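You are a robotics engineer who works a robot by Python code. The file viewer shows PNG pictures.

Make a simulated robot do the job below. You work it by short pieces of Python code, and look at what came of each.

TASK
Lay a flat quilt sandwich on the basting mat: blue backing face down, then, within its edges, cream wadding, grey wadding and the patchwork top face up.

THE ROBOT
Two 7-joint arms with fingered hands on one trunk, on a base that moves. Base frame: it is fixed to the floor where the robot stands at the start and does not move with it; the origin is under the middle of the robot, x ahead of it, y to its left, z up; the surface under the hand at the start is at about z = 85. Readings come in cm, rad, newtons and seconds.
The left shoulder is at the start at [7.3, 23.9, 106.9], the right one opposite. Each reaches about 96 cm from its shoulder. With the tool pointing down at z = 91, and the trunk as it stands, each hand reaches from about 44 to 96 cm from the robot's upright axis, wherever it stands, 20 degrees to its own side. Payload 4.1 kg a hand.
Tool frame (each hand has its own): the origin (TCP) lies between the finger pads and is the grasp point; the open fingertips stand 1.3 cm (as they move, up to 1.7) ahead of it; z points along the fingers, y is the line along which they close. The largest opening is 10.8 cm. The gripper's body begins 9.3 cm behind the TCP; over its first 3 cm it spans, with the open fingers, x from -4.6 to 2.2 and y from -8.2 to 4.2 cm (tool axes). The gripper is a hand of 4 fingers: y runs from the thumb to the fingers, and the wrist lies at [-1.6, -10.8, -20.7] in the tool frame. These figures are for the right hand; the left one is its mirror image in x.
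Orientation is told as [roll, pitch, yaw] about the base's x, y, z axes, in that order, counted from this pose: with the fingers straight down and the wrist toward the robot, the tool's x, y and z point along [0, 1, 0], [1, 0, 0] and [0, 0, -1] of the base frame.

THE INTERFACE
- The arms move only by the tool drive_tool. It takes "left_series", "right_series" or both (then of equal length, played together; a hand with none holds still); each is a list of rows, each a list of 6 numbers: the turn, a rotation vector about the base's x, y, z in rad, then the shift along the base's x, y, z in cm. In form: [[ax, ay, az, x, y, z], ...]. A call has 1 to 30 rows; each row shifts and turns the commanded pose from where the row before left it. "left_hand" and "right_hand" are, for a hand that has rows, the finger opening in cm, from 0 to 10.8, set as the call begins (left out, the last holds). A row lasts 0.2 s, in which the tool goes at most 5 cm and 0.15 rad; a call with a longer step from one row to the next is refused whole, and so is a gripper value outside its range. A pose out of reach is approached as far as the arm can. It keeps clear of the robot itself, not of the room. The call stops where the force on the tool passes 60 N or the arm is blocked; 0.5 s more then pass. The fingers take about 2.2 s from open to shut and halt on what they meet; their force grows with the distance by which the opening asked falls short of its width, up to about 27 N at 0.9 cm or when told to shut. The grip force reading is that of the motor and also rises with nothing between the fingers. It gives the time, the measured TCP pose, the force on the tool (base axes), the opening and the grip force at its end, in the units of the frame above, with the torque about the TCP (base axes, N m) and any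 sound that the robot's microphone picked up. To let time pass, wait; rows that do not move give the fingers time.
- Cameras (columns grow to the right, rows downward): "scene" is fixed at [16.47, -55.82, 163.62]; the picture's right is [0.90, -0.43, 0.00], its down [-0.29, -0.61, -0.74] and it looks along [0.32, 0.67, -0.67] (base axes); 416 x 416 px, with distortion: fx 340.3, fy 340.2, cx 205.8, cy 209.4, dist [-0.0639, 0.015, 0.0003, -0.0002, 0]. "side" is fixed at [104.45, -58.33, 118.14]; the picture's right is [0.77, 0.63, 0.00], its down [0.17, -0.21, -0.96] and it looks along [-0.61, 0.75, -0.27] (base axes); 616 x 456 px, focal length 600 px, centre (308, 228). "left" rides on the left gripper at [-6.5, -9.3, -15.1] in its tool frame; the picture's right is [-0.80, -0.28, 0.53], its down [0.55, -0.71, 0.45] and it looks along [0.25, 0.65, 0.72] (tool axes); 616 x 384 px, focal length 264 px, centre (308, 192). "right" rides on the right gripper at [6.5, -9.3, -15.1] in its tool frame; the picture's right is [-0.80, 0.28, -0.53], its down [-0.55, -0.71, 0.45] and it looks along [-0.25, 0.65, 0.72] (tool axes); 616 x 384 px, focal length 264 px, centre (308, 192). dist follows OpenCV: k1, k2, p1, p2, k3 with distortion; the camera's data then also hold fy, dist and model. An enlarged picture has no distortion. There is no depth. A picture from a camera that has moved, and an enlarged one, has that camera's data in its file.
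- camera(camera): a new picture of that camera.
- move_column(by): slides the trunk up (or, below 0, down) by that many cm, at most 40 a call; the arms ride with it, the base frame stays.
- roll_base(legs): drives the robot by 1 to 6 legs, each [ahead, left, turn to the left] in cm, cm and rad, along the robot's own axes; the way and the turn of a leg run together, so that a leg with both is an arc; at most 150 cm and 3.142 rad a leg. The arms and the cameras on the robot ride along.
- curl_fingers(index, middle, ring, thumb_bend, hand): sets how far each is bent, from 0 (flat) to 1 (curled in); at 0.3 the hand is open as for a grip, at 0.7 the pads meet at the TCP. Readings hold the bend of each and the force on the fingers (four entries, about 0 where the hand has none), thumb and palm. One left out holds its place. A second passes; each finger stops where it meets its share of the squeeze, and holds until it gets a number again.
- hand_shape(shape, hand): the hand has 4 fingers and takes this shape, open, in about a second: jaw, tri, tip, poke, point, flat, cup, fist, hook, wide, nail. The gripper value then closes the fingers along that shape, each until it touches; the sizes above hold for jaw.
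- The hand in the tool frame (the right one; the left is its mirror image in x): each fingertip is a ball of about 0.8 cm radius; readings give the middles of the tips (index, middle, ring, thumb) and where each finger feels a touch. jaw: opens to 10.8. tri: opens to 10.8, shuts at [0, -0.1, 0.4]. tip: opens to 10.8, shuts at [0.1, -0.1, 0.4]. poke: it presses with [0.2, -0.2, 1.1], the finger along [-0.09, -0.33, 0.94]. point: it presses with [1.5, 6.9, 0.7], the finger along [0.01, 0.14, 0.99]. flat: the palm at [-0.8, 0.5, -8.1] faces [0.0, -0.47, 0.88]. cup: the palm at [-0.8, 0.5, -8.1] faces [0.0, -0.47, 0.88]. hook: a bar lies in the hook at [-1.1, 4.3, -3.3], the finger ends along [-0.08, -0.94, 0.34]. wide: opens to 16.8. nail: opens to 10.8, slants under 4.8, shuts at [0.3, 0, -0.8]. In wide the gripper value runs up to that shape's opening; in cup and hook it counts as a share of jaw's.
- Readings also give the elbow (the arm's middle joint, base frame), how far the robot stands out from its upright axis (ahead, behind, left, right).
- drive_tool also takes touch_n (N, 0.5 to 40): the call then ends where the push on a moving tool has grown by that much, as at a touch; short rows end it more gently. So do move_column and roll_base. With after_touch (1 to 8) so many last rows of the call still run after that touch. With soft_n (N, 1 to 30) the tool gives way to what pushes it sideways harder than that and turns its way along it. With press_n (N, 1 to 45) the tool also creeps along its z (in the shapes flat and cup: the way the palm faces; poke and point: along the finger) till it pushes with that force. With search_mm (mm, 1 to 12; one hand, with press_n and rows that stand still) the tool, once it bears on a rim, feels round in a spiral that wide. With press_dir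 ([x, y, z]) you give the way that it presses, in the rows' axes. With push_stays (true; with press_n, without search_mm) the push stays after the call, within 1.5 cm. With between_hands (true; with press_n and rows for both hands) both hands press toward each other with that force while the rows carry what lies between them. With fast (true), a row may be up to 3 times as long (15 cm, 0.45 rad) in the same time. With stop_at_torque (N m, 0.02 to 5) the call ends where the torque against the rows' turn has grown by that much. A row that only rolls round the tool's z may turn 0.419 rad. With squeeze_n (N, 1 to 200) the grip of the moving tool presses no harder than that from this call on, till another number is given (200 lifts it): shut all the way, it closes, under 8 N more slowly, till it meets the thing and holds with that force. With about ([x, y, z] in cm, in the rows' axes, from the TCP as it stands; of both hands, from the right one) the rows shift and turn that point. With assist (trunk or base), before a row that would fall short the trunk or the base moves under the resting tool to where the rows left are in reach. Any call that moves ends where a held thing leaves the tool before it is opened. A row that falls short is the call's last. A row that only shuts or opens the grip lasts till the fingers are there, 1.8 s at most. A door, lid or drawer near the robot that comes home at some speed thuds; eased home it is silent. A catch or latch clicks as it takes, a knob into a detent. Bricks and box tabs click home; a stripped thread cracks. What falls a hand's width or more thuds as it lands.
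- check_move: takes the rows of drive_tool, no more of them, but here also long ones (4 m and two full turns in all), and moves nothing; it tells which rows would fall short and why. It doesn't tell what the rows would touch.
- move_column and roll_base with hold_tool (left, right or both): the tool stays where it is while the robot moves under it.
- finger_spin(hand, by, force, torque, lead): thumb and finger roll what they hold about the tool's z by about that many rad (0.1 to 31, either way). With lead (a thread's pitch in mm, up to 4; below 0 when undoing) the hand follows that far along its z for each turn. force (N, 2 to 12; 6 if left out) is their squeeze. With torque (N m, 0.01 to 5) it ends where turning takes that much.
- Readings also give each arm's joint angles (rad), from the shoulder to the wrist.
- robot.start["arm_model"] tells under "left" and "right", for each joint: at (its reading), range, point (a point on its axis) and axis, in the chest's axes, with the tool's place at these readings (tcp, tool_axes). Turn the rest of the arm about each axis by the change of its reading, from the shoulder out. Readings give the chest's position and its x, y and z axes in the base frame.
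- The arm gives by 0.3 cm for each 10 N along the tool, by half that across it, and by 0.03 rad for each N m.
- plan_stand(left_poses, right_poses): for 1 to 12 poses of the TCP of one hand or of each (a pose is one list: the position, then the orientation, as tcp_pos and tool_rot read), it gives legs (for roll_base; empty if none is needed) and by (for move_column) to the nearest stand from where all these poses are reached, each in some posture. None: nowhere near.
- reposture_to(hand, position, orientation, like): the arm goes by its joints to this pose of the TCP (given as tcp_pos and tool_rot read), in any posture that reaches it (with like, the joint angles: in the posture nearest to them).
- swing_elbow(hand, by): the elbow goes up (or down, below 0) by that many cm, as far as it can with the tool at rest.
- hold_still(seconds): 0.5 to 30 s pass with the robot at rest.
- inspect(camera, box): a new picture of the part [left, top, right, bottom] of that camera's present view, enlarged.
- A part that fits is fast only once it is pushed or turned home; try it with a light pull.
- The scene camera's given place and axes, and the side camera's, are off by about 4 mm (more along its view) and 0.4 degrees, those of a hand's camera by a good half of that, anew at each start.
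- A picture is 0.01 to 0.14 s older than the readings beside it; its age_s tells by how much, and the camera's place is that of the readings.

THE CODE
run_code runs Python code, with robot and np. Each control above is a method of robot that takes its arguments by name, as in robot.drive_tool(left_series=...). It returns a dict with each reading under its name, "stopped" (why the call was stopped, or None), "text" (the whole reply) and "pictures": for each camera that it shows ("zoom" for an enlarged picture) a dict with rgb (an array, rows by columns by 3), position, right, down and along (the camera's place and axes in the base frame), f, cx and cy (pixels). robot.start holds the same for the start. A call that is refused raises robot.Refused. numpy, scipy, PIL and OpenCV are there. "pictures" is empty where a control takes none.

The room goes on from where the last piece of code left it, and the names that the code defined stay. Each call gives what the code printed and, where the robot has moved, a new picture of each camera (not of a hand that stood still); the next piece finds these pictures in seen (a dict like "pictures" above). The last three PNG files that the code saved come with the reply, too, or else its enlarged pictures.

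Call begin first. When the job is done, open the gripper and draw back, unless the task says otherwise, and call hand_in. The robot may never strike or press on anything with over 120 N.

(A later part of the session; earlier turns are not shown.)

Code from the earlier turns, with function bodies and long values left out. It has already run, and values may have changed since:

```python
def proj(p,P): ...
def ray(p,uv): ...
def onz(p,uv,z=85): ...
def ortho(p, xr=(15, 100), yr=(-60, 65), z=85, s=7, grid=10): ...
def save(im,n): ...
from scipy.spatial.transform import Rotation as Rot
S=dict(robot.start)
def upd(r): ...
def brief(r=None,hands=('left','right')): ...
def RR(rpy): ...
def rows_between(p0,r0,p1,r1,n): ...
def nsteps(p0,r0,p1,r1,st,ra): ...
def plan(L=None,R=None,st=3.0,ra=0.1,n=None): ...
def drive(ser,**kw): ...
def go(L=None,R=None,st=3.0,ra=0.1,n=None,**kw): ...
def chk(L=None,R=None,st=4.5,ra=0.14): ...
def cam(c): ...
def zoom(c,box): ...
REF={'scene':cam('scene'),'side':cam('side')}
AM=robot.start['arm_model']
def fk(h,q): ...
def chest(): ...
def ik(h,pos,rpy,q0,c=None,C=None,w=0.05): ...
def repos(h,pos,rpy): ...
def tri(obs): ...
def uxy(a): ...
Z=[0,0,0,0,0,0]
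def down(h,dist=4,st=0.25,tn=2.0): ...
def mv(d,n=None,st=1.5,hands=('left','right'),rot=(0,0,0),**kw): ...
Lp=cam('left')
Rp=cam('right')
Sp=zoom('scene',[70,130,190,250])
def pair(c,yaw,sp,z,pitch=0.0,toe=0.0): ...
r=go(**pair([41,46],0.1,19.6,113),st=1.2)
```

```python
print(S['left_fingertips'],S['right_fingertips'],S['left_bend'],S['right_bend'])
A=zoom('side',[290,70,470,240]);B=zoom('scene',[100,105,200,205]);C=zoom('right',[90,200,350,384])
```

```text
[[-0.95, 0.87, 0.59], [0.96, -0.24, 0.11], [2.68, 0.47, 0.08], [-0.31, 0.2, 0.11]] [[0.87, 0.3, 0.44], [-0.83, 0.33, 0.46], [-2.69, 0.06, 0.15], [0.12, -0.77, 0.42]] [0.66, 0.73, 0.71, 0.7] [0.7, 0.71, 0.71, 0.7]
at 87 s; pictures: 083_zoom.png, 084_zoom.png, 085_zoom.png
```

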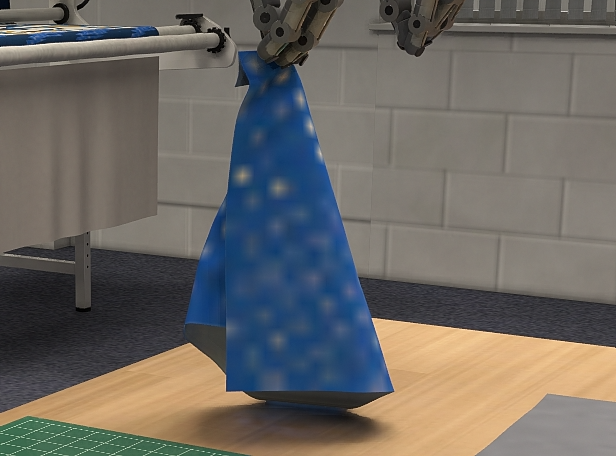

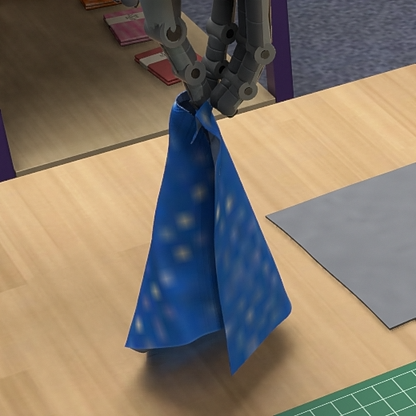

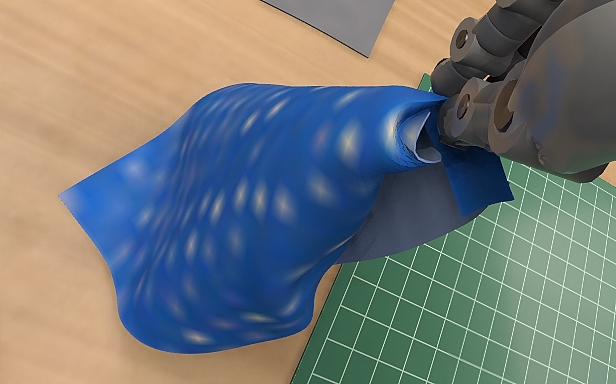

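```python
r=go(L=([36,68,116],[0,0,0.1]),R=([42,36,124],[0,0,0.1]),st=1.5,left_hand=5);brief(r)
r=upd(robot.roll_base(legs=[[3,-30,0]]));brief(r);print(S['robot x, y, heading'])
r=upd(robot.hold_still(seconds=1.5))
A=zoom('side',[200,0,460,260]);B=zoom('scene',[100,80,260,240])
```

```text
t 92.3 stopped: None
  left pos [36.02, 67.87, 116.16] rot [-0.002, -0.004, 0.105] F [0.2, 0.4, 0.1] w 4.88 g 0.1 ff [0.0, 0.1, 0.0, 0.0, 0.0, 0.0]
  right pos [42.06, 35.89, 124.15] rot [-0.006, 0.004, 0.097] F [0.5, -1.0, -0.1] w 0.0 g 26.7 ff [0.0, 0.1, 0.0, 0.0, 0.1, 0.0]
t 95.0 stopped: None
  left pos [42.28, 39.25, 116.41] rot [-0.001, -0.003, 0.111] F [-0.3, 0.4, 0.3] w 4.88 g 0.1 ff [0.0, 0.1, 0.1, 0.0, 0.0, 0.0]
  right pos [48.27, 7.23, 124.09] rot [-0.004, 0.003, 0.099] F [0.0, 0.7, 0.1] w 0.0 g 27.1 ff [0.0, 0.0, 0.0, 0.0, 0.0, 0.1]
[-27.85, 9.99, 0.113]
at 97 s; pictures: scene, right, left, side, 089_zoom.png, 090_zoom.png
```

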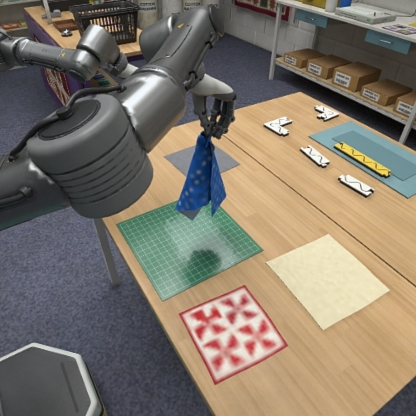

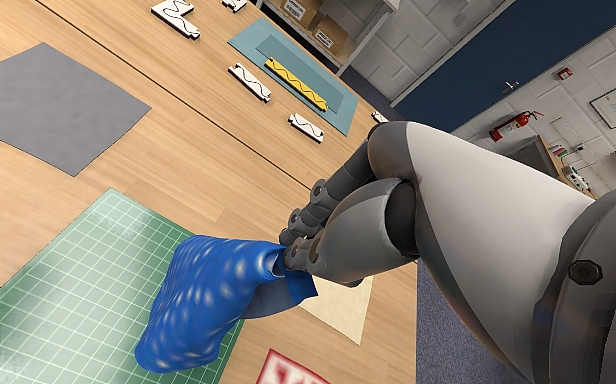

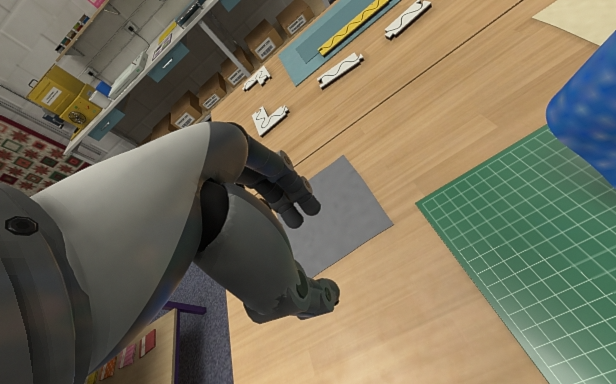

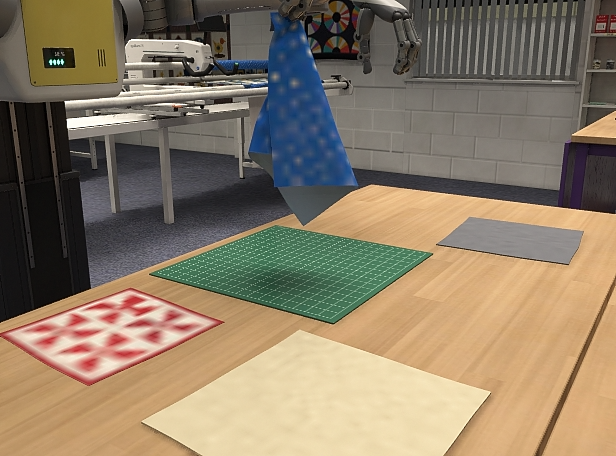

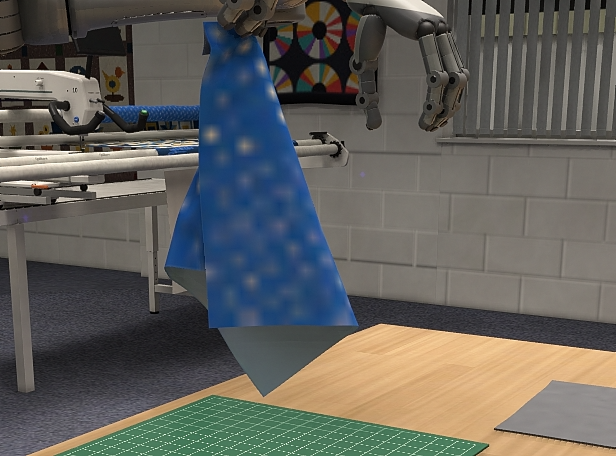

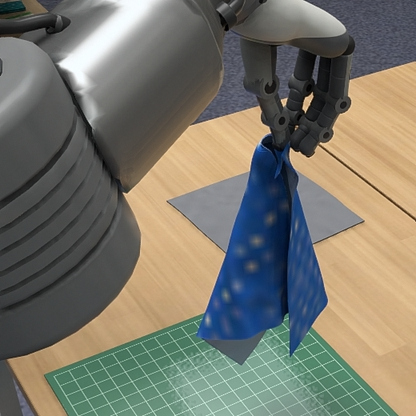

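```python
print('tip',tri([(A,(264,396)),(B,(241,365))]))
print('Rwing',tri([(A,(209,327)),(B,(291,357))]))
print('Rfold',tri([(A,(357,326)),(B,(327,303))]))
print('Lfold',tri([(A,(165,267)),(B,(197,336))]))
C=zoom('right',[110,210,340,384])
save(np.hstack([ortho(cam('right'),(20,70),(-10,40),z=85.3,s=10,grid=5),ortho(REF['mat'],(20,70),(-10,40),z=85.3,s=10,grid=5)]),'o.png')
```

```text
tip (array([45.02, 13.22, 92.08]), [3.560822863851796, 2.743048771297307])
Rwing (array([ 46.92,   3.97, 100.36]), [2.627811847825999, 2.0214644969932114])
Rfold (array([55.62, 11.82, 99.72]), [12.040950450600262, 8.576790567112665])
Lfold (array([ 38.04,   7.81, 103.89]), [4.221390190025321, 3.633428244457358])
at 98 s; pictures: o.png
```

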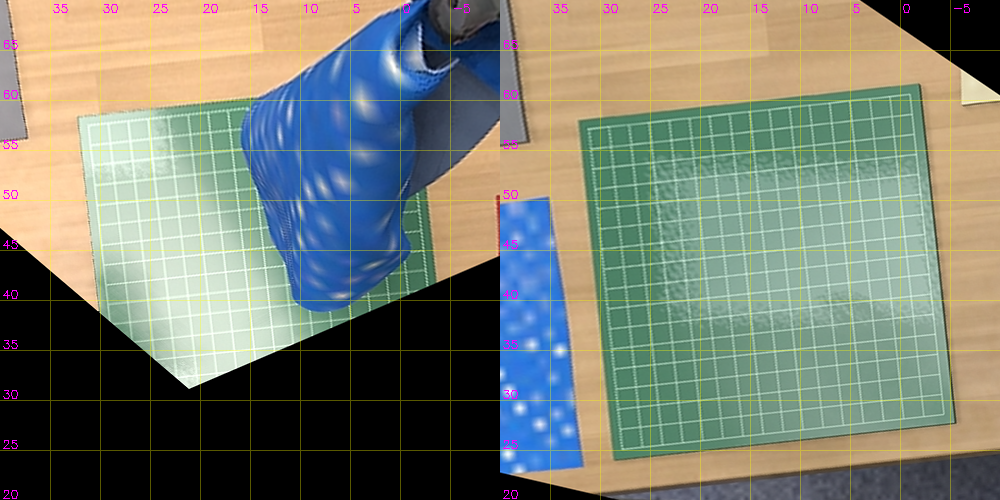

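```python
MAT=np.array([[58.3,32.3],[61.8,-1.7],[27.9,-5.2],[24.4,28.8]]);MC=MAT.mean(0);MY=0.102
print(MC)
r=go(L=([30,52,112],[0,0,0.1]),st=2.5)
chk(R=([63.5,-1.5,121],[0,0,0.75]))
for p in ([63.5,-1.5,118],[50,9,110],[31.5,23,87]):
    print(ik('right',p,[0,0,0.75],S['right_joint angles']))
```

```text
[43.1  13.55]
right hand would fall short: row 3, 4, 5 (row 3: joint 7 at its end (1 is at the shoulder); short by 1.9 cm and 0.07 rad; the last pose is in reach with the trunk moved by 5.0 cm; with assist the robot looks for a place from which the rows are in reach)
right fingertips at the last pose, as now bent (base frame): [[63.1, -0.7, 120.5], [64.2, -1.9, 120.4], [65.4, -3.4, 120.8], [62.8, -2.0, 120.5]]
(array([ 1.59,  0.89, -1.45,  1.03, -1.57,  0.8 , -3.  ]), np.float64(11.492494975329043), array([ 19.49, -25.58, 137.24]))
(array([ 1.49,  0.83, -1.38,  1.22, -1.57,  0.84, -3.  ]), np.float64(2.2415324468301625), array([ 20.38, -24.49, 133.32]))
(array([ 1.45,  0.48, -1.73,  1.48, -2.24,  0.66, -2.05]), np.float64(0.00037620490691589497), array([ 22.29, -12.91, 126.56]))
at 101 s; pictures: scene, left, side
```

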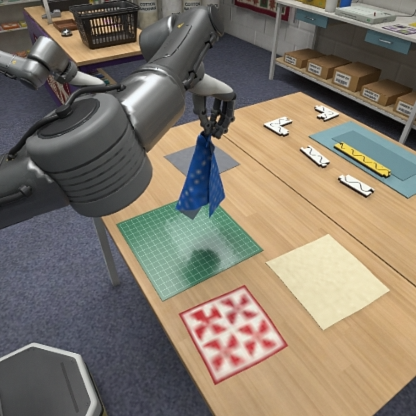

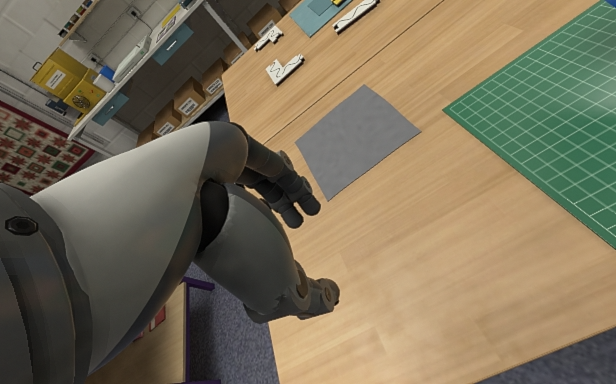

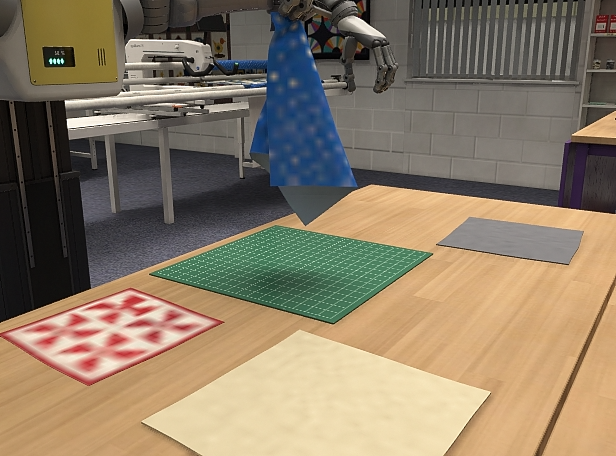

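```python
def margin(h,poses,base,zc,q0):
    c=np.array([base[0]+0.4,base[1],zc]);C=Rot.from_euler('z',base[2]).as_matrix();rg=np.array(AM[h]['range']);m=9;q=np.array(q0);E=0;J=None
    for p,o in poses:
        q,e,el=ik(h,p,o,q,c,C);E=max(E,e);mm=np.minimum(q-rg[:,0],rg[:,1]-q)
        if mm.min()<m:m=mm.min();J=int(mm.argmin())+1
    return round(m,2),J,round(E,2)
poses=[([63.5,-1.5,118],[0,0,0.75]),([50,9,110],[0,0,0.75]),([31.5,23,87],[0,0,0.75])]
for b in [(-20,0,0.11),(-15,0,0.11),(-15,-10,0.3),(-18,-10,0.4),(-15,-15,0.5),(-12,-15,0.4),(-15,-5,0.4),(-15,5,0.3)]:
    print(b,margin('right',poses,b,128.6,S['right_joint angles']))
```

```text
(-20, 0, 0.11) (np.float64(0.0), 7, np.float64(5.79))
(-15, 0, 0.11) (np.float64(0.0), 7, np.float64(3.18))
(-15, -10, 0.3) (np.float64(0.0), 7, np.float64(0.0))
(-18, -10, 0.4) (np.float64(0.0), 7, np.float64(0.77))
(-15, -15, 0.5) (np.float64(0.14), 7, np.float64(0.0))
(-12, -15, 0.4) (np.float64(0.2), 7, np.float64(0.0))
(-15, -5, 0.4) (np.float64(0.0), 7, np.float64(0.02))
(-15, 5, 0.3) (np.float64(0.0), 7, np.float64(2.91))
at 101 s; pictures: none, as the robot has not moved
```

```python
poses=[([26.7,-5.9,118],[0,0,-0.8]),([40,10,110],[0,0,-0.8]),([52.2,25.3,87],[0,0,-0.8])]
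for b in [(-27.85,10,0.11),(-27.85,20,0.11),(-27.85,25,-0.1),(-25,30,-0.2),(-30,20,-0.1),(-32,10,0.11)]:
    print(b,margin('right',poses,b,128.6,S['right_joint angles']))
def path(h,poses,st=4.5,ra=0.14):
    p0,o0=S[h+'_tcp_pos'],S[h+'_tool_rot'];rows=[]
    for p,o in poses:
        rows+=rows_between(p0,o0,p,o,nsteps(p0,o0,p,o,st,ra));p0,o0=p,o
    return rows
print(robot.check_move(right_series=path('right',poses))['text'])
```

```text
(-27.85, 10, 0.11) (np.float64(0.0), 5, np.float64(4.93))
(-27.85, 20, 0.11) (np.float64(0.0), 5, np.float64(0.64))
(-27.85, 25, -0.1) (np.float64(0.0), 5, np.float64(2.93))
(-25, 30, -0.2) (np.float64(0.0), 5, np.float64(1.2))
(-30, 20, -0.1) (np.float64(0.0), 5, np.float64(6.25))
(-32, 10, 0.11) (np.float64(0.0), 5, np.float64(7.61))
right hand would fall short: row 18, 19 (row 18: joint 4 at its end (1 is at the shoulder); short by 2.7 cm and 0.0 rad; no clear posture reaches the last pose from here; it does with the base 10.0 cm ahead and 0.0 to the left and the trunk moved by -15.0; with assist the robot looks for a place from which the rows are in reach)
right fingertips at the last pose, as now bent (base frame): [[53.0, 25.7, 86.5], [51.8, 24.5, 86.4], [50.3, 23.3, 86.8], [51.7, 25.9, 86.5]]
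at 102 s; pictures: scene, side
```

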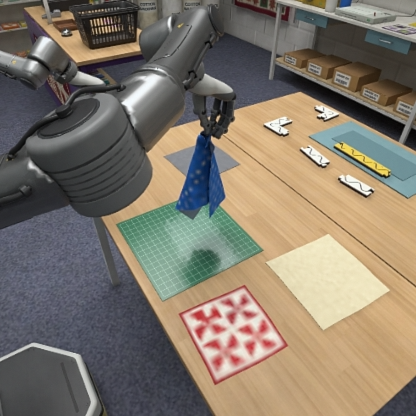

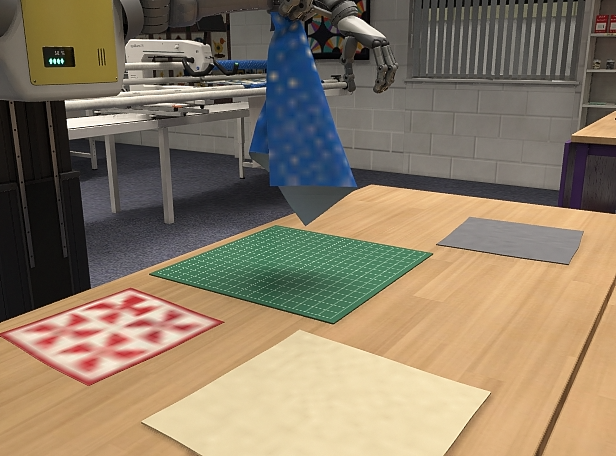

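```python
poses=[([26.7,-5.9,118],[0,0,-0.8]),([40,10,110],[0,0,-0.8]),([52.2,25.3,87],[0,0,-0.6])]
print(robot.plan_stand(right_poses=[list(p)+list(o) for p,o in poses])['text'])
for zc in (128.6,118):
  for b in [(-27.85,10,0.11),(-24,20,0.11),(-22,25,0.11),(-24,20,0.3),(-20,20,0.2)]:
    print(zc,b,margin('right',poses,b,zc,S['right_joint angles']))
```

```text
legs: [[15.0, 15.0, 0.0]]
by: 0.0
128.6 (-27.85, 10, 0.11) (np.float64(0.0), 5, np.float64(3.4))
128.6 (-24, 20, 0.11) (np.float64(0.29), 4, np.float64(0.0))
128.6 (-22, 25, 0.11) (np.float64(0.22), 4, np.float64(0.0))
128.6 (-24, 20, 0.3) (np.float64(0.16), 4, np.float64(0.0))
128.6 (-20, 20, 0.2) (np.float64(0.11), 4, np.float64(0.0))
118 (-27.85, 10, 0.11) (np.float64(0.0), 5, np.float64(1.31))
118 (-24, 20, 0.11) (np.float64(0.27), 6, np.float64(0.0))
118 (-22, 25, 0.11) (np.float64(0.22), 6, np.float64(0.0))
118 (-24, 20, 0.3) (np.float64(0.08), 6, np.float64(0.0))
118 (-20, 20, 0.2) (np.float64(0.14), 6, np.float64(0.0))
at 102 s; pictures: scene, side
```

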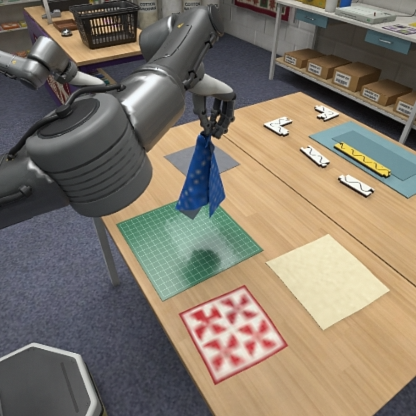

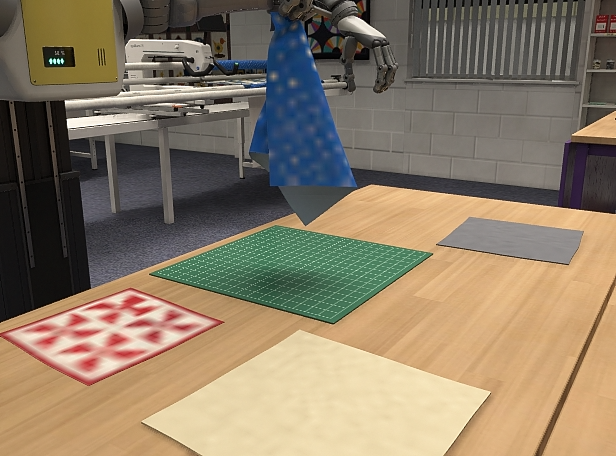

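```python
def base_to(x,y,hd=None,**kw):
    bx,by,bh=S['robot x, y, heading'];ux,uy=uxy(bh);d=np.array([x-bx,y-by])
    legs=[[float(d@ux),float(d@uy),0.0]]
    if hd is not None and abs(hd-bh)>0.015: legs.append([0,0,float(hd-bh)])
    r=upd(robot.roll_base(legs=legs,**kw));print(S['robot x, y, heading'],r['stopped']);return r
base_to(-24,20)
print(robot.check_move(right_series=path('right',poses))['text'])
r=go(R=([27,-5.5,120.5],[0,0,-0.8]),st=1.5,ra=0.04);brief(r)
upd(robot.hold_still(seconds=1.5))
A=zoom('side',[30,0,330,300]);B=zoom('scene',[60,150,260,350])
```

```text
[-23.9, 19.97, 0.12] None
every row is in reach
right fingertips at the last pose, as now bent (base frame): [[53.0, 25.9, 86.6], [52.0, 24.5, 86.5], [50.8, 23.0, 86.9], [51.6, 25.9, 86.6]]
t 108.7 stopped: None
  left pos [33.81, 61.86, 111.98] rot [0.004, 0.001, 0.1] F [0.2, -1.0, -0.1] w 4.88 g 0.0 ff [0.1, 0.0, 0.0, 0.0, 0.1, 0.1]
  right pos [27.17, -5.73, 120.46] rot [0.002, 0.0, -0.797] F [0.5, -0.5, -0.7] w 0.0 g 26.6 ff [0.0, 0.0, 0.0, 0.1, 0.0, 0.0]
at 110 s; pictures: scene, right, left, side, 105_zoom.png, 106_zoom.png
```

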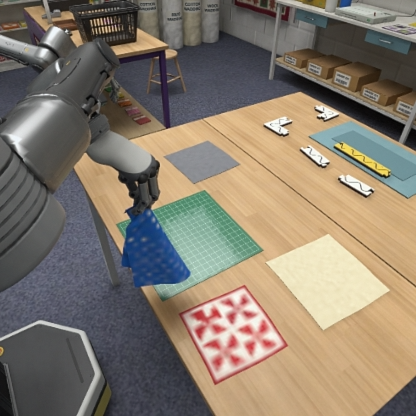

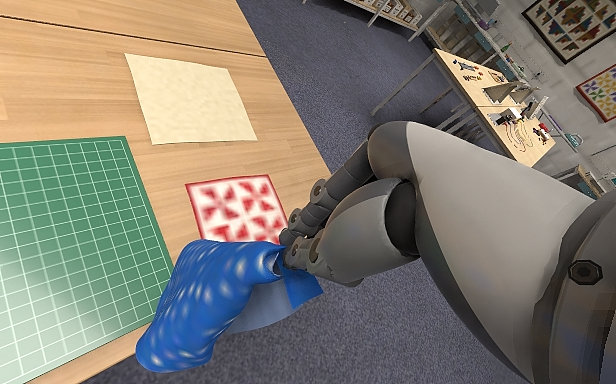

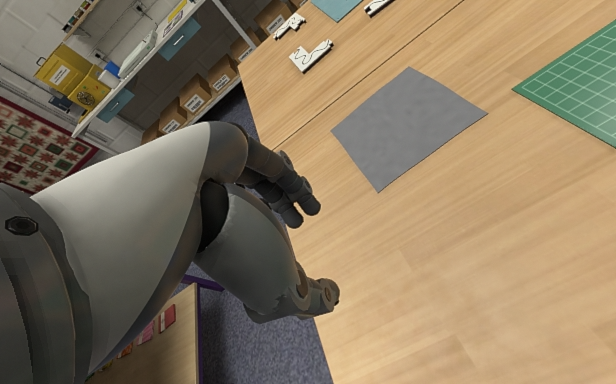

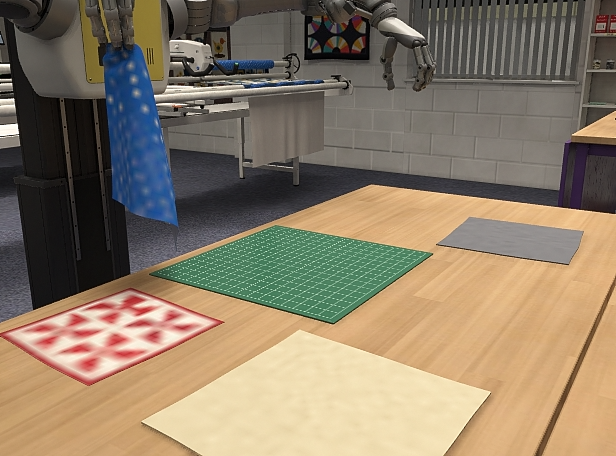

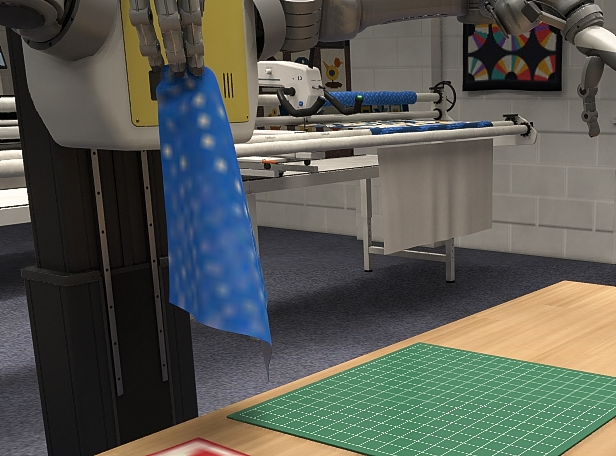

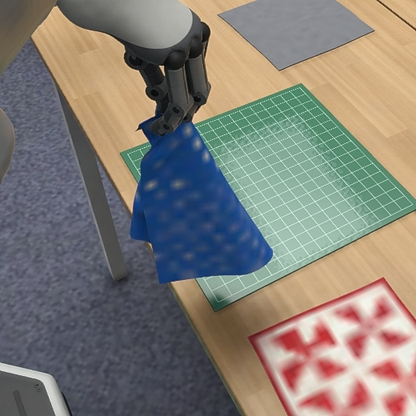

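```python
dd=np.array([0.633,0.774]);P_s=np.array([27,-5.5])
def dp(s,z,yaw=-0.8): return ([*(P_s+s*dd),z],[0,0,yaw])
r=drive({'right_series':path('right',[dp(0.5,117.3),dp(5,114.5),dp(12,110),dp(20,104)],st=1.2)});brief(r,('right',))
A=zoom('side',[130,90,430,330]);B=zoom('scene',[100,130,280,310])
```

```text
t 119.3 stopped: None
  right pos [39.64, 10.13, 104.03] rot [0.0, -0.002, -0.804] F [-1.5, 0.1, -0.2] w 0.0 g 27.0 ff [0.1, 0.0, 0.0, 0.2, 0.0, 0.1]
at 120 s; pictures: scene, right, side, 109_zoom.png, 110_zoom.png
```

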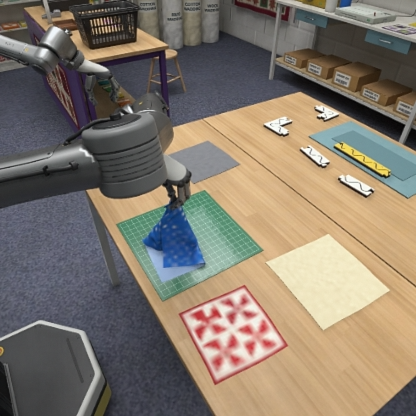

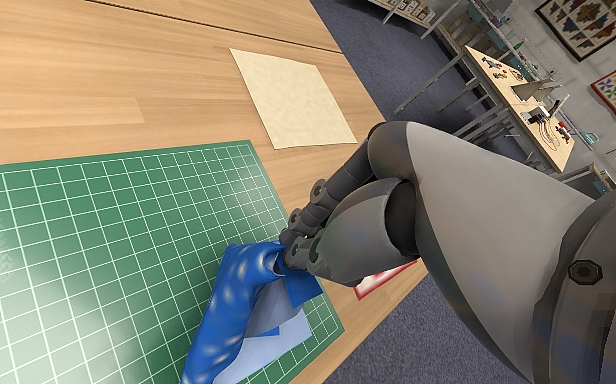

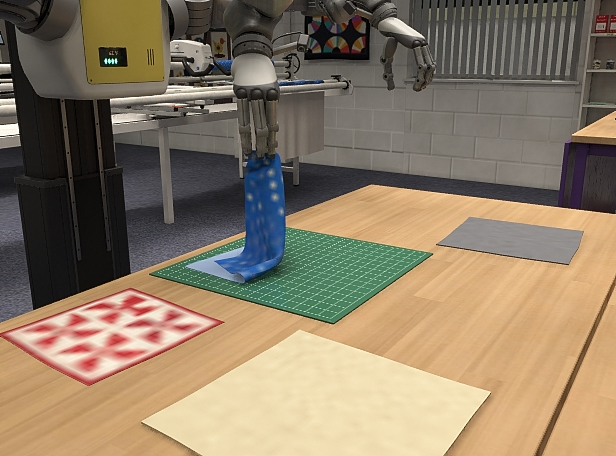

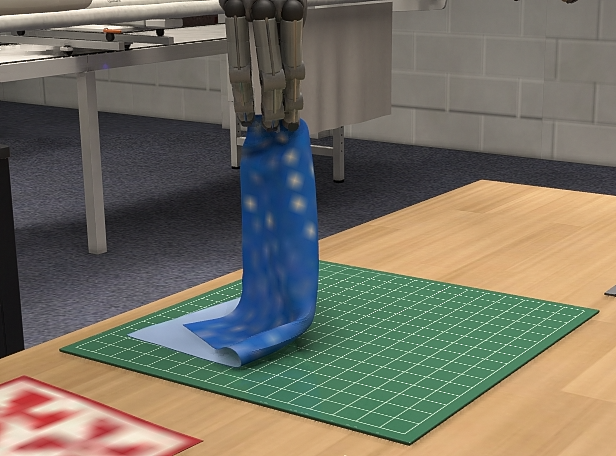

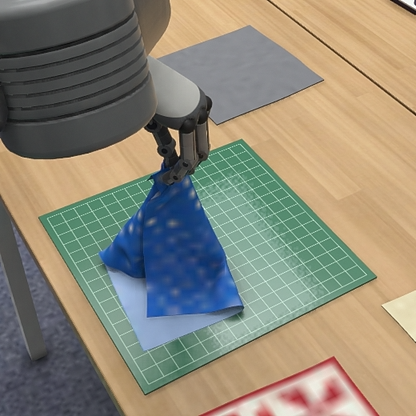

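```python
r=drive({'right_series':path('right',[dp(28,97.5),dp(35,91.5,-0.75),dp(39.5,88,-0.7)],st=1.2)});brief(r,('right',))
A=zoom('side',[150,180,430,330]);B=zoom('scene',[105,160,275,330])
save(ortho(B,(20,70),(-10,40),z=85.4,s=12,grid=5),'o.png')
```

```text
t 127.3 stopped: None
  right pos [51.91, 25.13, 87.8] rot [-0.007, 0.002, -0.7] F [-1.4, 0.2, -0.6] w 0.0 g 27.3 ff [0.0, 0.1, 0.1, 0.0, 0.1, 0.0]
at 128 s; pictures: scene, right, side, o.png
```

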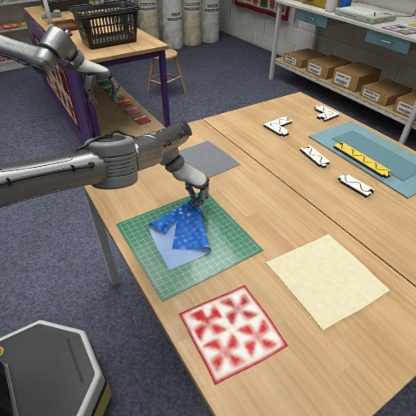

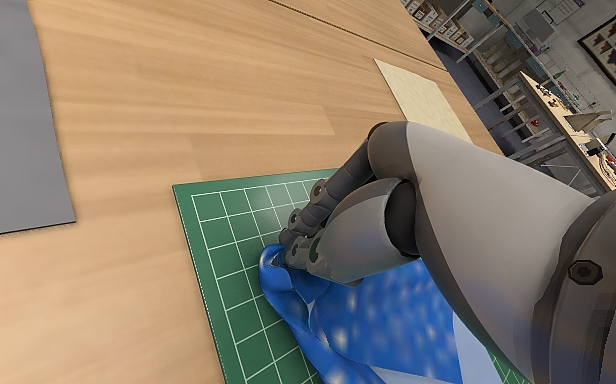

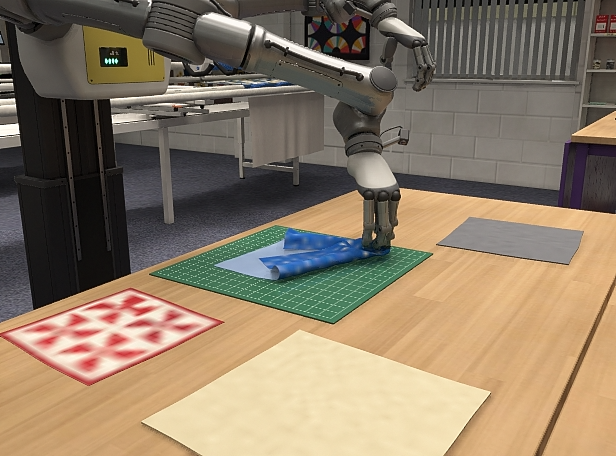

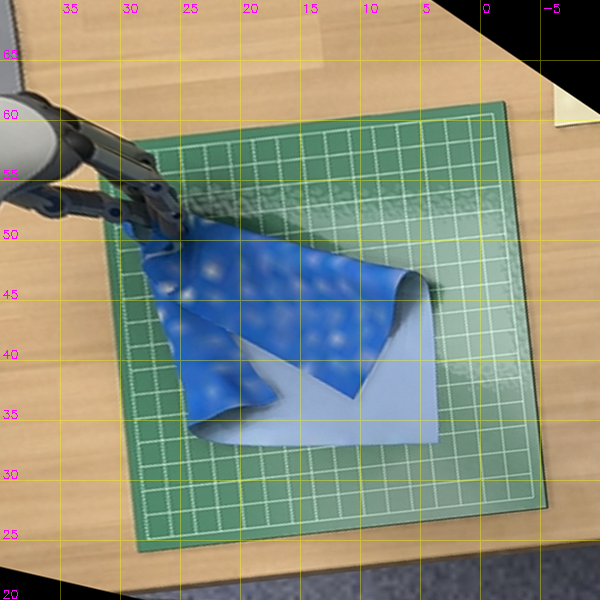

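```python
r=upd(robot.drive_tool(right_series=[Z]*5,right_hand=4.5));brief(r,('right',))
r=mv([0,0,7],hands=('right',),st=1.0)
r=go(R=([40,-2,104],[0,0,0.1]),st=2.5,ra=0.08);brief(r,('right',))
A=zoom('side',[150,180,430,330]);B=zoom('scene',[105,160,275,330]);Rp=cam('right')
save(np.hstack([ortho(p,(20,70),(-10,40),z=85.4,s=12,grid=5) for p in (B,Rp)]),'o.png');save(A['rgb'],'a.png')
```

```text
t 132.2 stopped: None
  right pos [51.9, 25.11, 87.89] rot [-0.008, 0.003, -0.697] F [-0.3, -0.4, -0.2] w 4.35 g 0.1 ff [0.0, 0.0, 0.0, 0.1, 0.0, 0.1]
t 137.2 stopped: None
  right pos [40.21, -2.0, 103.96] rot [0.005, -0.001, 0.103] F [-0.4, 0.0, 0.3] w 4.35 g 0.1 ff [0.0, 0.1, 0.1, 0.0, 0.0, 0.0]
at 137 s; pictures: scene, right, side, o.png, a.png
```

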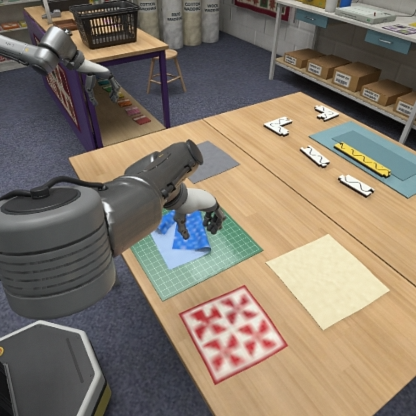

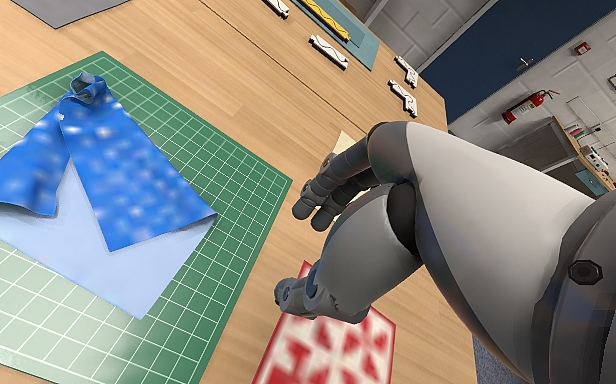

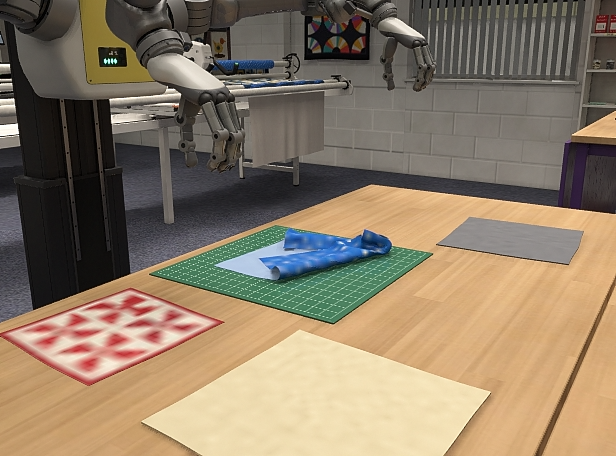

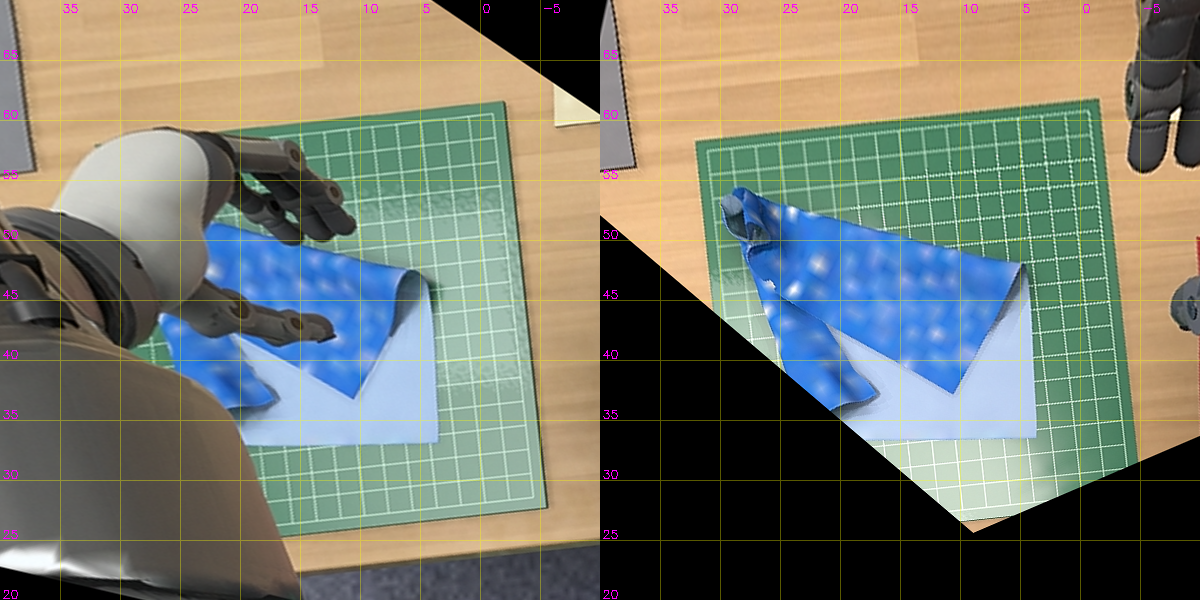

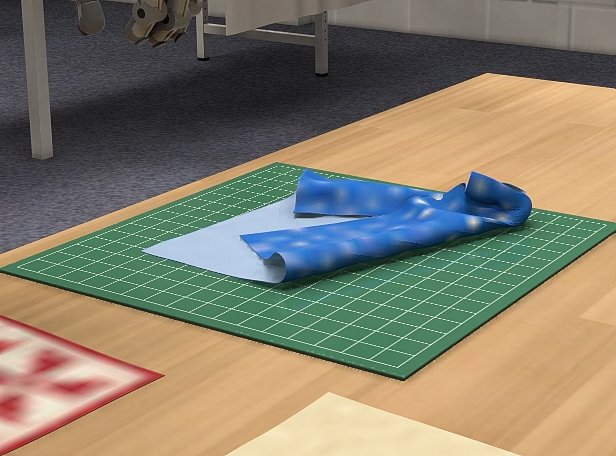

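```python
A=zoom('side',[335,215,410,270]);B=zoom('right',[30,55,150,145])
```

```text
at 137 s; pictures: 123_zoom.png, 124_zoom.png
```

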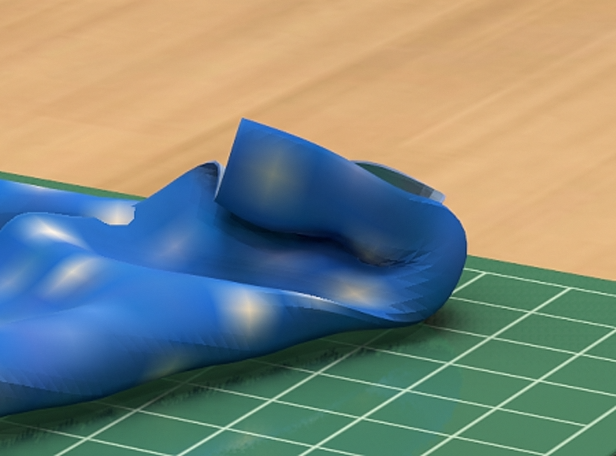

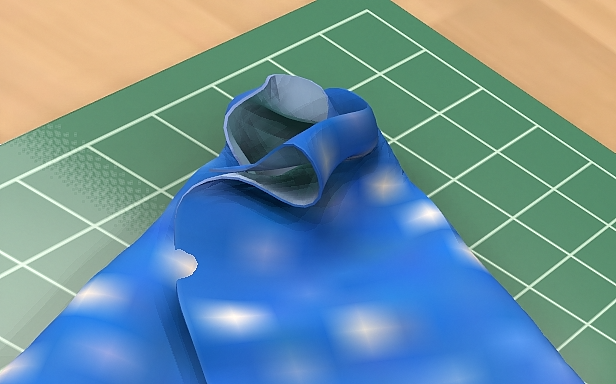

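```python
for sh in('tip','tri','jaw'):
    for h in('left','right'):
        r=upd(robot.hand_shape(shape=sh,hand=h))
    for w,sq in((4.5,200),(0.4,200),(0.15,200),(0,8),(0,200)):
        r=upd(robot.drive_tool(left_series=[Z]*6,right_series=[Z]*6,left_hand=w,right_hand=w,squeeze_n=sq))
        print(sh,w,sq,'L',r['left_width'],r['left_gripper_force'],r['left_fingertips'],'\n     R',r['right_width'],r['right_gripper_force'],r['right_fingertips'])
```

```text
tip 4.5 200 L 4.55 0.0 [[0.08, 3.04, 0.38], [0.85, -0.42, -5.19], [2.74, -0.83, -6.08], [0.26, -3.11, 0.34]] 
     R 4.42 0.1 [[-0.03, 3.03, 0.42], [-0.94, -0.43, -5.12], [-2.7, -0.62, -5.91], [-0.38, -3.11, 0.32]]
tip 0.4 200 L 0.37 0.1 [[-0.22, 0.89, 0.46], [0.97, -0.34, -5.09], [2.74, -0.83, -6.08], [-0.04, -1.12, 0.29]] 
     R 0.44 0.0 [[0.16, 0.94, 0.46], [-0.94, -0.43, -5.12], [-2.66, -0.64, -6.05], [0.06, -1.07, 0.25]]
tip 0.15 200 L 0.0 27.1 [[-0.17, 0.41, 0.5], [0.91, -0.24, -6.39], [2.73, -0.41, -7.1], [-0.2, -0.5, 0.26]] 
     R 0.0 27.0 [[0.13, 0.4, 0.51], [-0.91, -0.3, -5.91], [-2.7, -0.58, -6.58], [0.15, -0.59, 0.49]]
tip 0 8 L 0.0 7.9 [[-0.19, 0.5, 0.51], [0.91, -0.24, -6.39], [2.8, -0.52, -7.08], [-0.09, -0.62, 0.45]] 
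     R 0.0 8.5 [[0.14, 0.32, 0.37], [-0.98, -0.43, -5.07], [-2.66, -0.68, -6.01], [0.12, -0.92, 0.42]]
tip 0 200 L 0.0 26.8 [[-0.19, 0.5, 0.51], [0.84, -0.23, -6.18], [2.78, -0.47, -6.99], [-0.21, -0.48, 0.26]] 
     R 0.0 26.8 [[0.14, 0.32, 0.37], [-0.98, -0.43, -5.07], [-2.66, -0.68, -6.01], [0.12, -0.92, 0.42]]
tri 4.5 200 L 4.55 0.0 [[-0.95, 2.96, 0.35], [0.92, 2.96, 0.48], [2.73, -0.82, -5.88], [0.26, -3.07, 0.26]] 
     R 4.55 0.0 [[0.93, 2.98, 0.4], [-0.99, 2.98, 0.35], [-2.66, -0.68, -6.01], [-0.32, -3.15, 0.3]]
tri 0.4 200 L 0.36 0.0 [[-0.99, 1.07, 0.44], [0.86, 1.0, 0.35], [2.67, -0.82, -6.02], [-0.16, -1.15, 0.31]] 
     R 0.56 0.2 [[0.91, 1.06, 0.31], [-0.98, 1.05, 0.43], [-2.66, -0.68, -6.01], [0.1, -1.06, 0.31]]
tri 0.15 200 L 0.01 27.4 [[-1.18, 0.77, 0.58], [1.11, -0.59, -0.28], [2.72, -0.42, -7.01], [-0.33, 0.39, 0.05]] 
     R 0.0 26.8 [[1.34, 0.69, 0.46], [-1.02, -0.73, -0.18], [-2.76, -0.5, -7.03], [0.43, 0.58, -0.12]]
tri 0 8 L 0.01 7.9 [[-1.18, 0.77, 0.58], [0.99, -0.23, 0.11], [2.66, -0.61, -6.6], [-0.37, 0.13, 0.22]] 
     R 0.0 8.2 [[1.1, 0.93, 0.58], [-1.03, -0.27, 0.23], [-2.66, -0.71, -6.25], [0.33, 0.18, 0.21]]
tri 0 200 L 0.01 27.4 [[-1.09, 0.77, 0.56], [1.0, -0.32, 0.03], [2.71, -0.51, -6.69], [-0.32, 0.17, 0.1]] 
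     R 0.0 27.4 [[1.1, 0.93, 0.58], [-0.98, -0.52, -0.02], [-2.75, -0.64, -6.65], [0.26, 0.34, 0.09]]
jaw 4.5 200 L 4.33 0.1 [[-0.87, 2.95, 0.57], [1.03, 2.89, 0.36], [2.71, 3.03, 0.06], [0.34, -2.99, 0.29]] 
     R 4.49 0.1 [[0.91, 2.99, 0.54], [-1.05, 3.0, 0.4], [-2.75, 3.11, 0.02], [-0.31, -3.14, 0.28]]
jaw 0.4 200 L 0.38 0.0 [[-0.89, 0.97, 0.32], [0.93, 1.1, 0.43], [2.8, 1.02, 0.05], [-0.12, -1.1, 0.27]] 
     R 0.46 0.1 [[0.8, 1.0, 0.43], [-1.07, 0.92, 0.44], [-2.87, 1.03, 0.02], [0.11, -0.99, 0.35]]
jaw 0.15 200 L 0.0 26.9 [[-0.95, 0.65, 0.5], [0.99, -0.24, 0.1], [2.69, 0.34, 0.13], [-0.23, 0.06, 0.14]] 
     R 0.02 26.1 [[0.62, 1.07, 0.52], [-1.02, -0.3, 0.01], [-2.81, 0.43, -0.05], [0.32, 0.28, 0.1]]
jaw 0 8 L 0.0 8.1 [[-1.05, 0.73, 0.58], [1.03, -0.04, 0.19], [2.69, 0.34, 0.13], [-0.29, -0.04, 0.11]] 
     R 0.02 8.1 [[1.06, 0.91, 0.52], [-0.99, -0.12, 0.15], [-2.81, 0.43, -0.05], [0.34, 0.16, 0.17]]
jaw 0 200 L 0.0 26.9 [[-1.07, 0.97, 0.62], [0.99, -0.43, -0.01], [2.69, 0.34, 0.13], [-0.4, 0.6, -0.06]] 
     R 0.02 27.3 [[0.85, 0.98, 0.65], [-1.02, -0.15, 0.01], [-2.81, 0.43, -0.05], [0.22, 0.37, 0.02]]
at 191 s; pictures: scene, right, left, side
```

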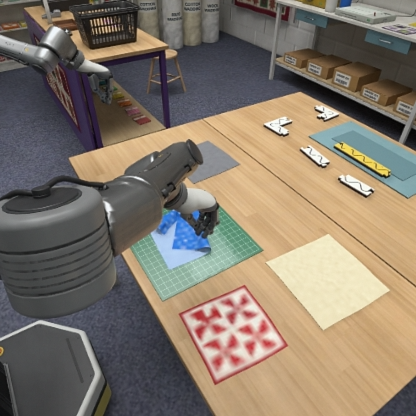

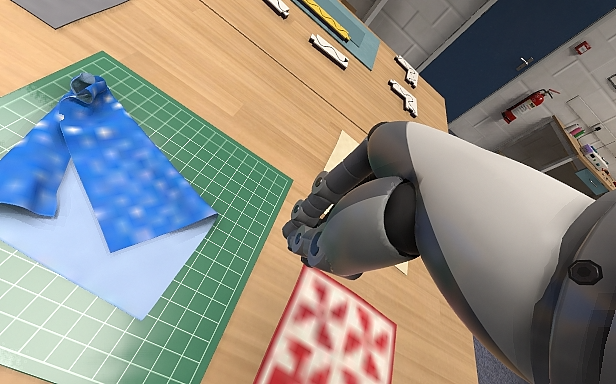

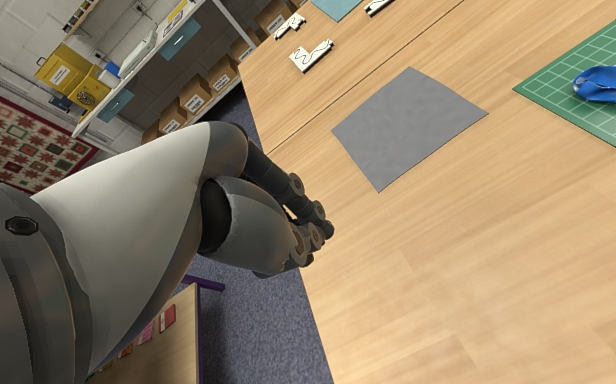

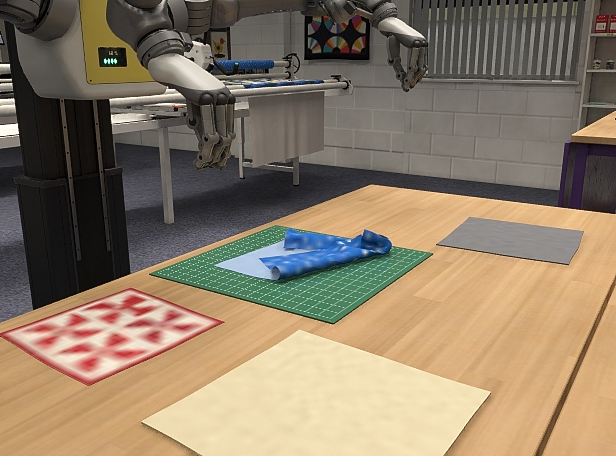

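```python
for h in('left','right'): upd(robot.hand_shape(shape='tip',hand=h))
def gap(h):
    t=np.array(S[h+'_fingertips']);return round(float(np.linalg.norm(t[0]-t[3])),2)
def pinch(hs,press=3,n=8,sq=200):
    ser={h+'_series':[Z]*4 for h in hs}
    r=upd(robot.drive_tool(**ser,press_n=press));brief(r,hs)
    ser={h+'_series':[Z]*n for h in hs}
    r=upd(robot.drive_tool(**ser,press_n=press,squeeze_n=sq,**{h+'_hand':0 for h in hs}));brief(r,hs)
    for h in hs: print(h,'gap',gap(h),S[h+'_fingertips'][0],S[h+'_fingertips'][3])
r=go(R=([41.5,11.6,89],[0,0,0.24]),st=2,right_hand=4.0);brief(r,('right',))
down('right',4,tn=1.5)
pinch(('right',),press=2.5)
r=mv([0.5,0,3],hands=('right',),st=0.6);brief(r,('right',));print(gap('right'))
A=zoom('side',[190,200,350,310]);B=zoom('right',[150,150,400,340])
```

```text
t 197.8 stopped: None
  right pos [41.3, 11.39, 89.24] rot [0.001, -0.001, 0.243] F [-0.2, 0.4, 0.6] w 3.8 g 0.0 ff [0.0, 0.0, 0.0, 0.1, 0.0, 0.1]
t 200.6 stopped: stopped in row 12 (right hand): the force on the tool changed by as much as was asked; the commanded pose now lies on the row's line, as far along as the tool got
  right pos [41.37, 11.34, 86.79] rot [0.001, -0.001, 0.243] F [0.3, 0.8, -0.1] w 3.88 g 0.0 ff [0.0, 0.1, 0.0, 0.0, 0.0, 0.1]
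t 201.5 stopped: None
  right pos [41.35, 11.37, 86.75] rot [-0.001, -0.001, 0.243] F [0.3, -1.3, 4.1] w 3.89 g 0.2 ff [0.0, 0.0, 0.1, 0.0, 0.1, 0.0]
t 203.6 stopped: None
  right pos [41.36, 11.53, 86.76] rot [0.001, -0.001, 0.243] F [0.4, 0.2, 4.8] w 0.0 g 26.7 ff [0.0, 0.0, 0.0, 0.0, 0.1, 0.0]
right gap 1.56 [0.2, 0.38, 0.59] [-0.04, -1.15, 0.44]
t 206.1 stopped: None
  right pos [41.76, 11.28, 89.54] rot [0.001, -0.001, 0.243] F [-0.2, 0.1, 0.2] w 0.0 g 27.4 ff [0.0, 0.0, 0.0, 0.0, 0.0, 0.0]
1.49
at 206 s; pictures: scene, right, left, side, 154_zoom.png, 155_zoom.png
```

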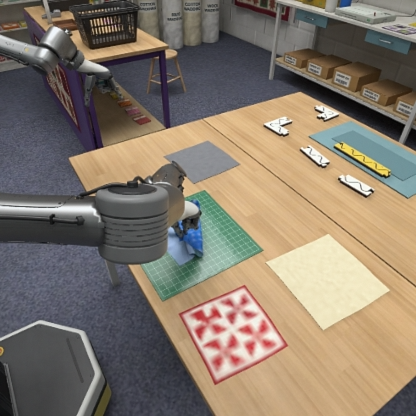

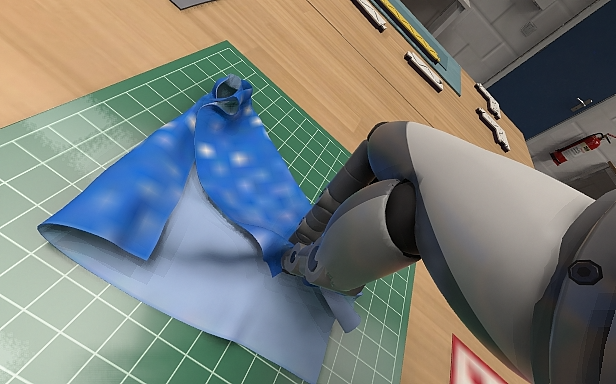

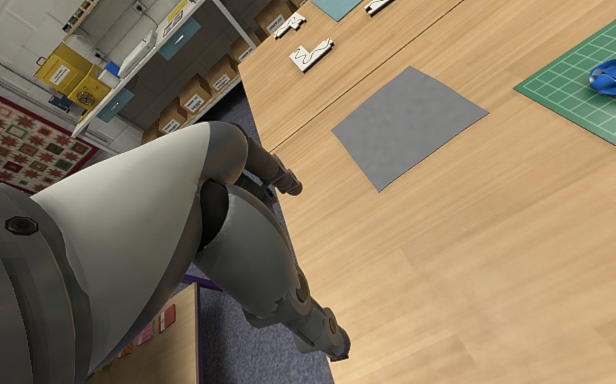

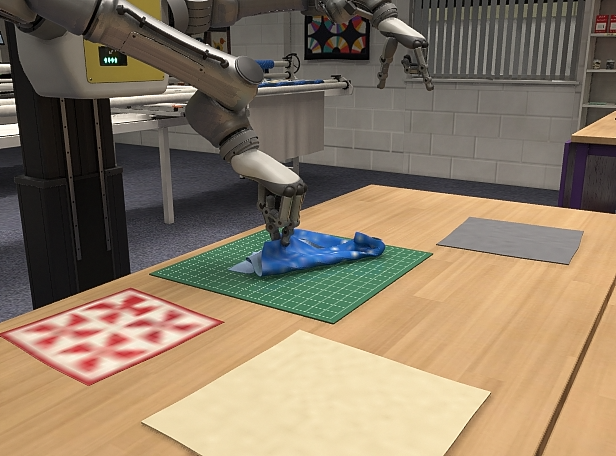

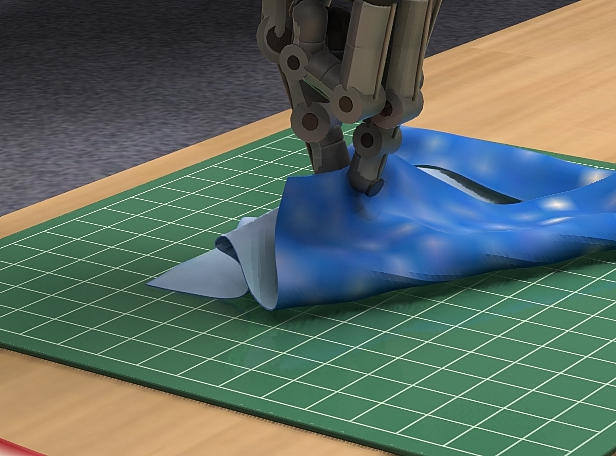

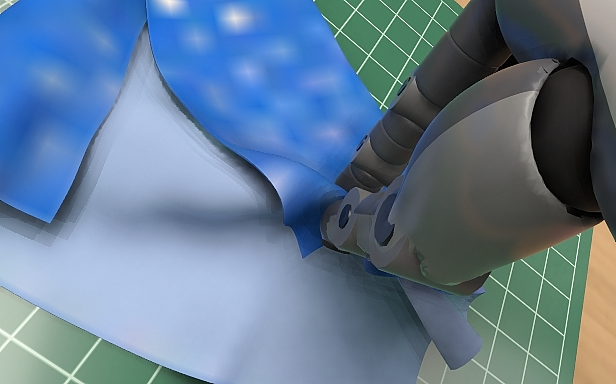

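```python
Rp=cam('right');save(ortho(Rp,(20,70),(-10,40),z=85.4,s=12,grid=5),'o.png')
r=go(L=([36,36,100],[0,0,-0.9]),st=2.5,left_hand=0.4);brief(r)
chk(L=([36,19,86.8],[0,0,-1.2]))
```

```text
t 212.3 stopped: None
  left pos [36.06, 35.71, 100.22] rot [0.001, -0.001, -0.901] F [-0.1, 0.2, 0.6] w 2.72 g 0.1 ff [0.0, 0.0, 0.0, 0.0, 0.1, 0.0]
  right pos [41.85, 11.35, 89.64] rot [0.001, -0.001, 0.243] F [0.6, 0.3, -0.5] w 0.0 g 27.0 ff [0.0, 0.0, 0.1, 0.1, 0.1, 0.1]
every row is in reach
left fingertips at the last pose, as now bent (base frame): [[36.5, 17.7, 86.2], [36.6, 19.8, 91.8], [38.2, 20.9, 92.7], [35.2, 21.5, 86.4]]
at 212 s; pictures: scene, left, side, o.png
```

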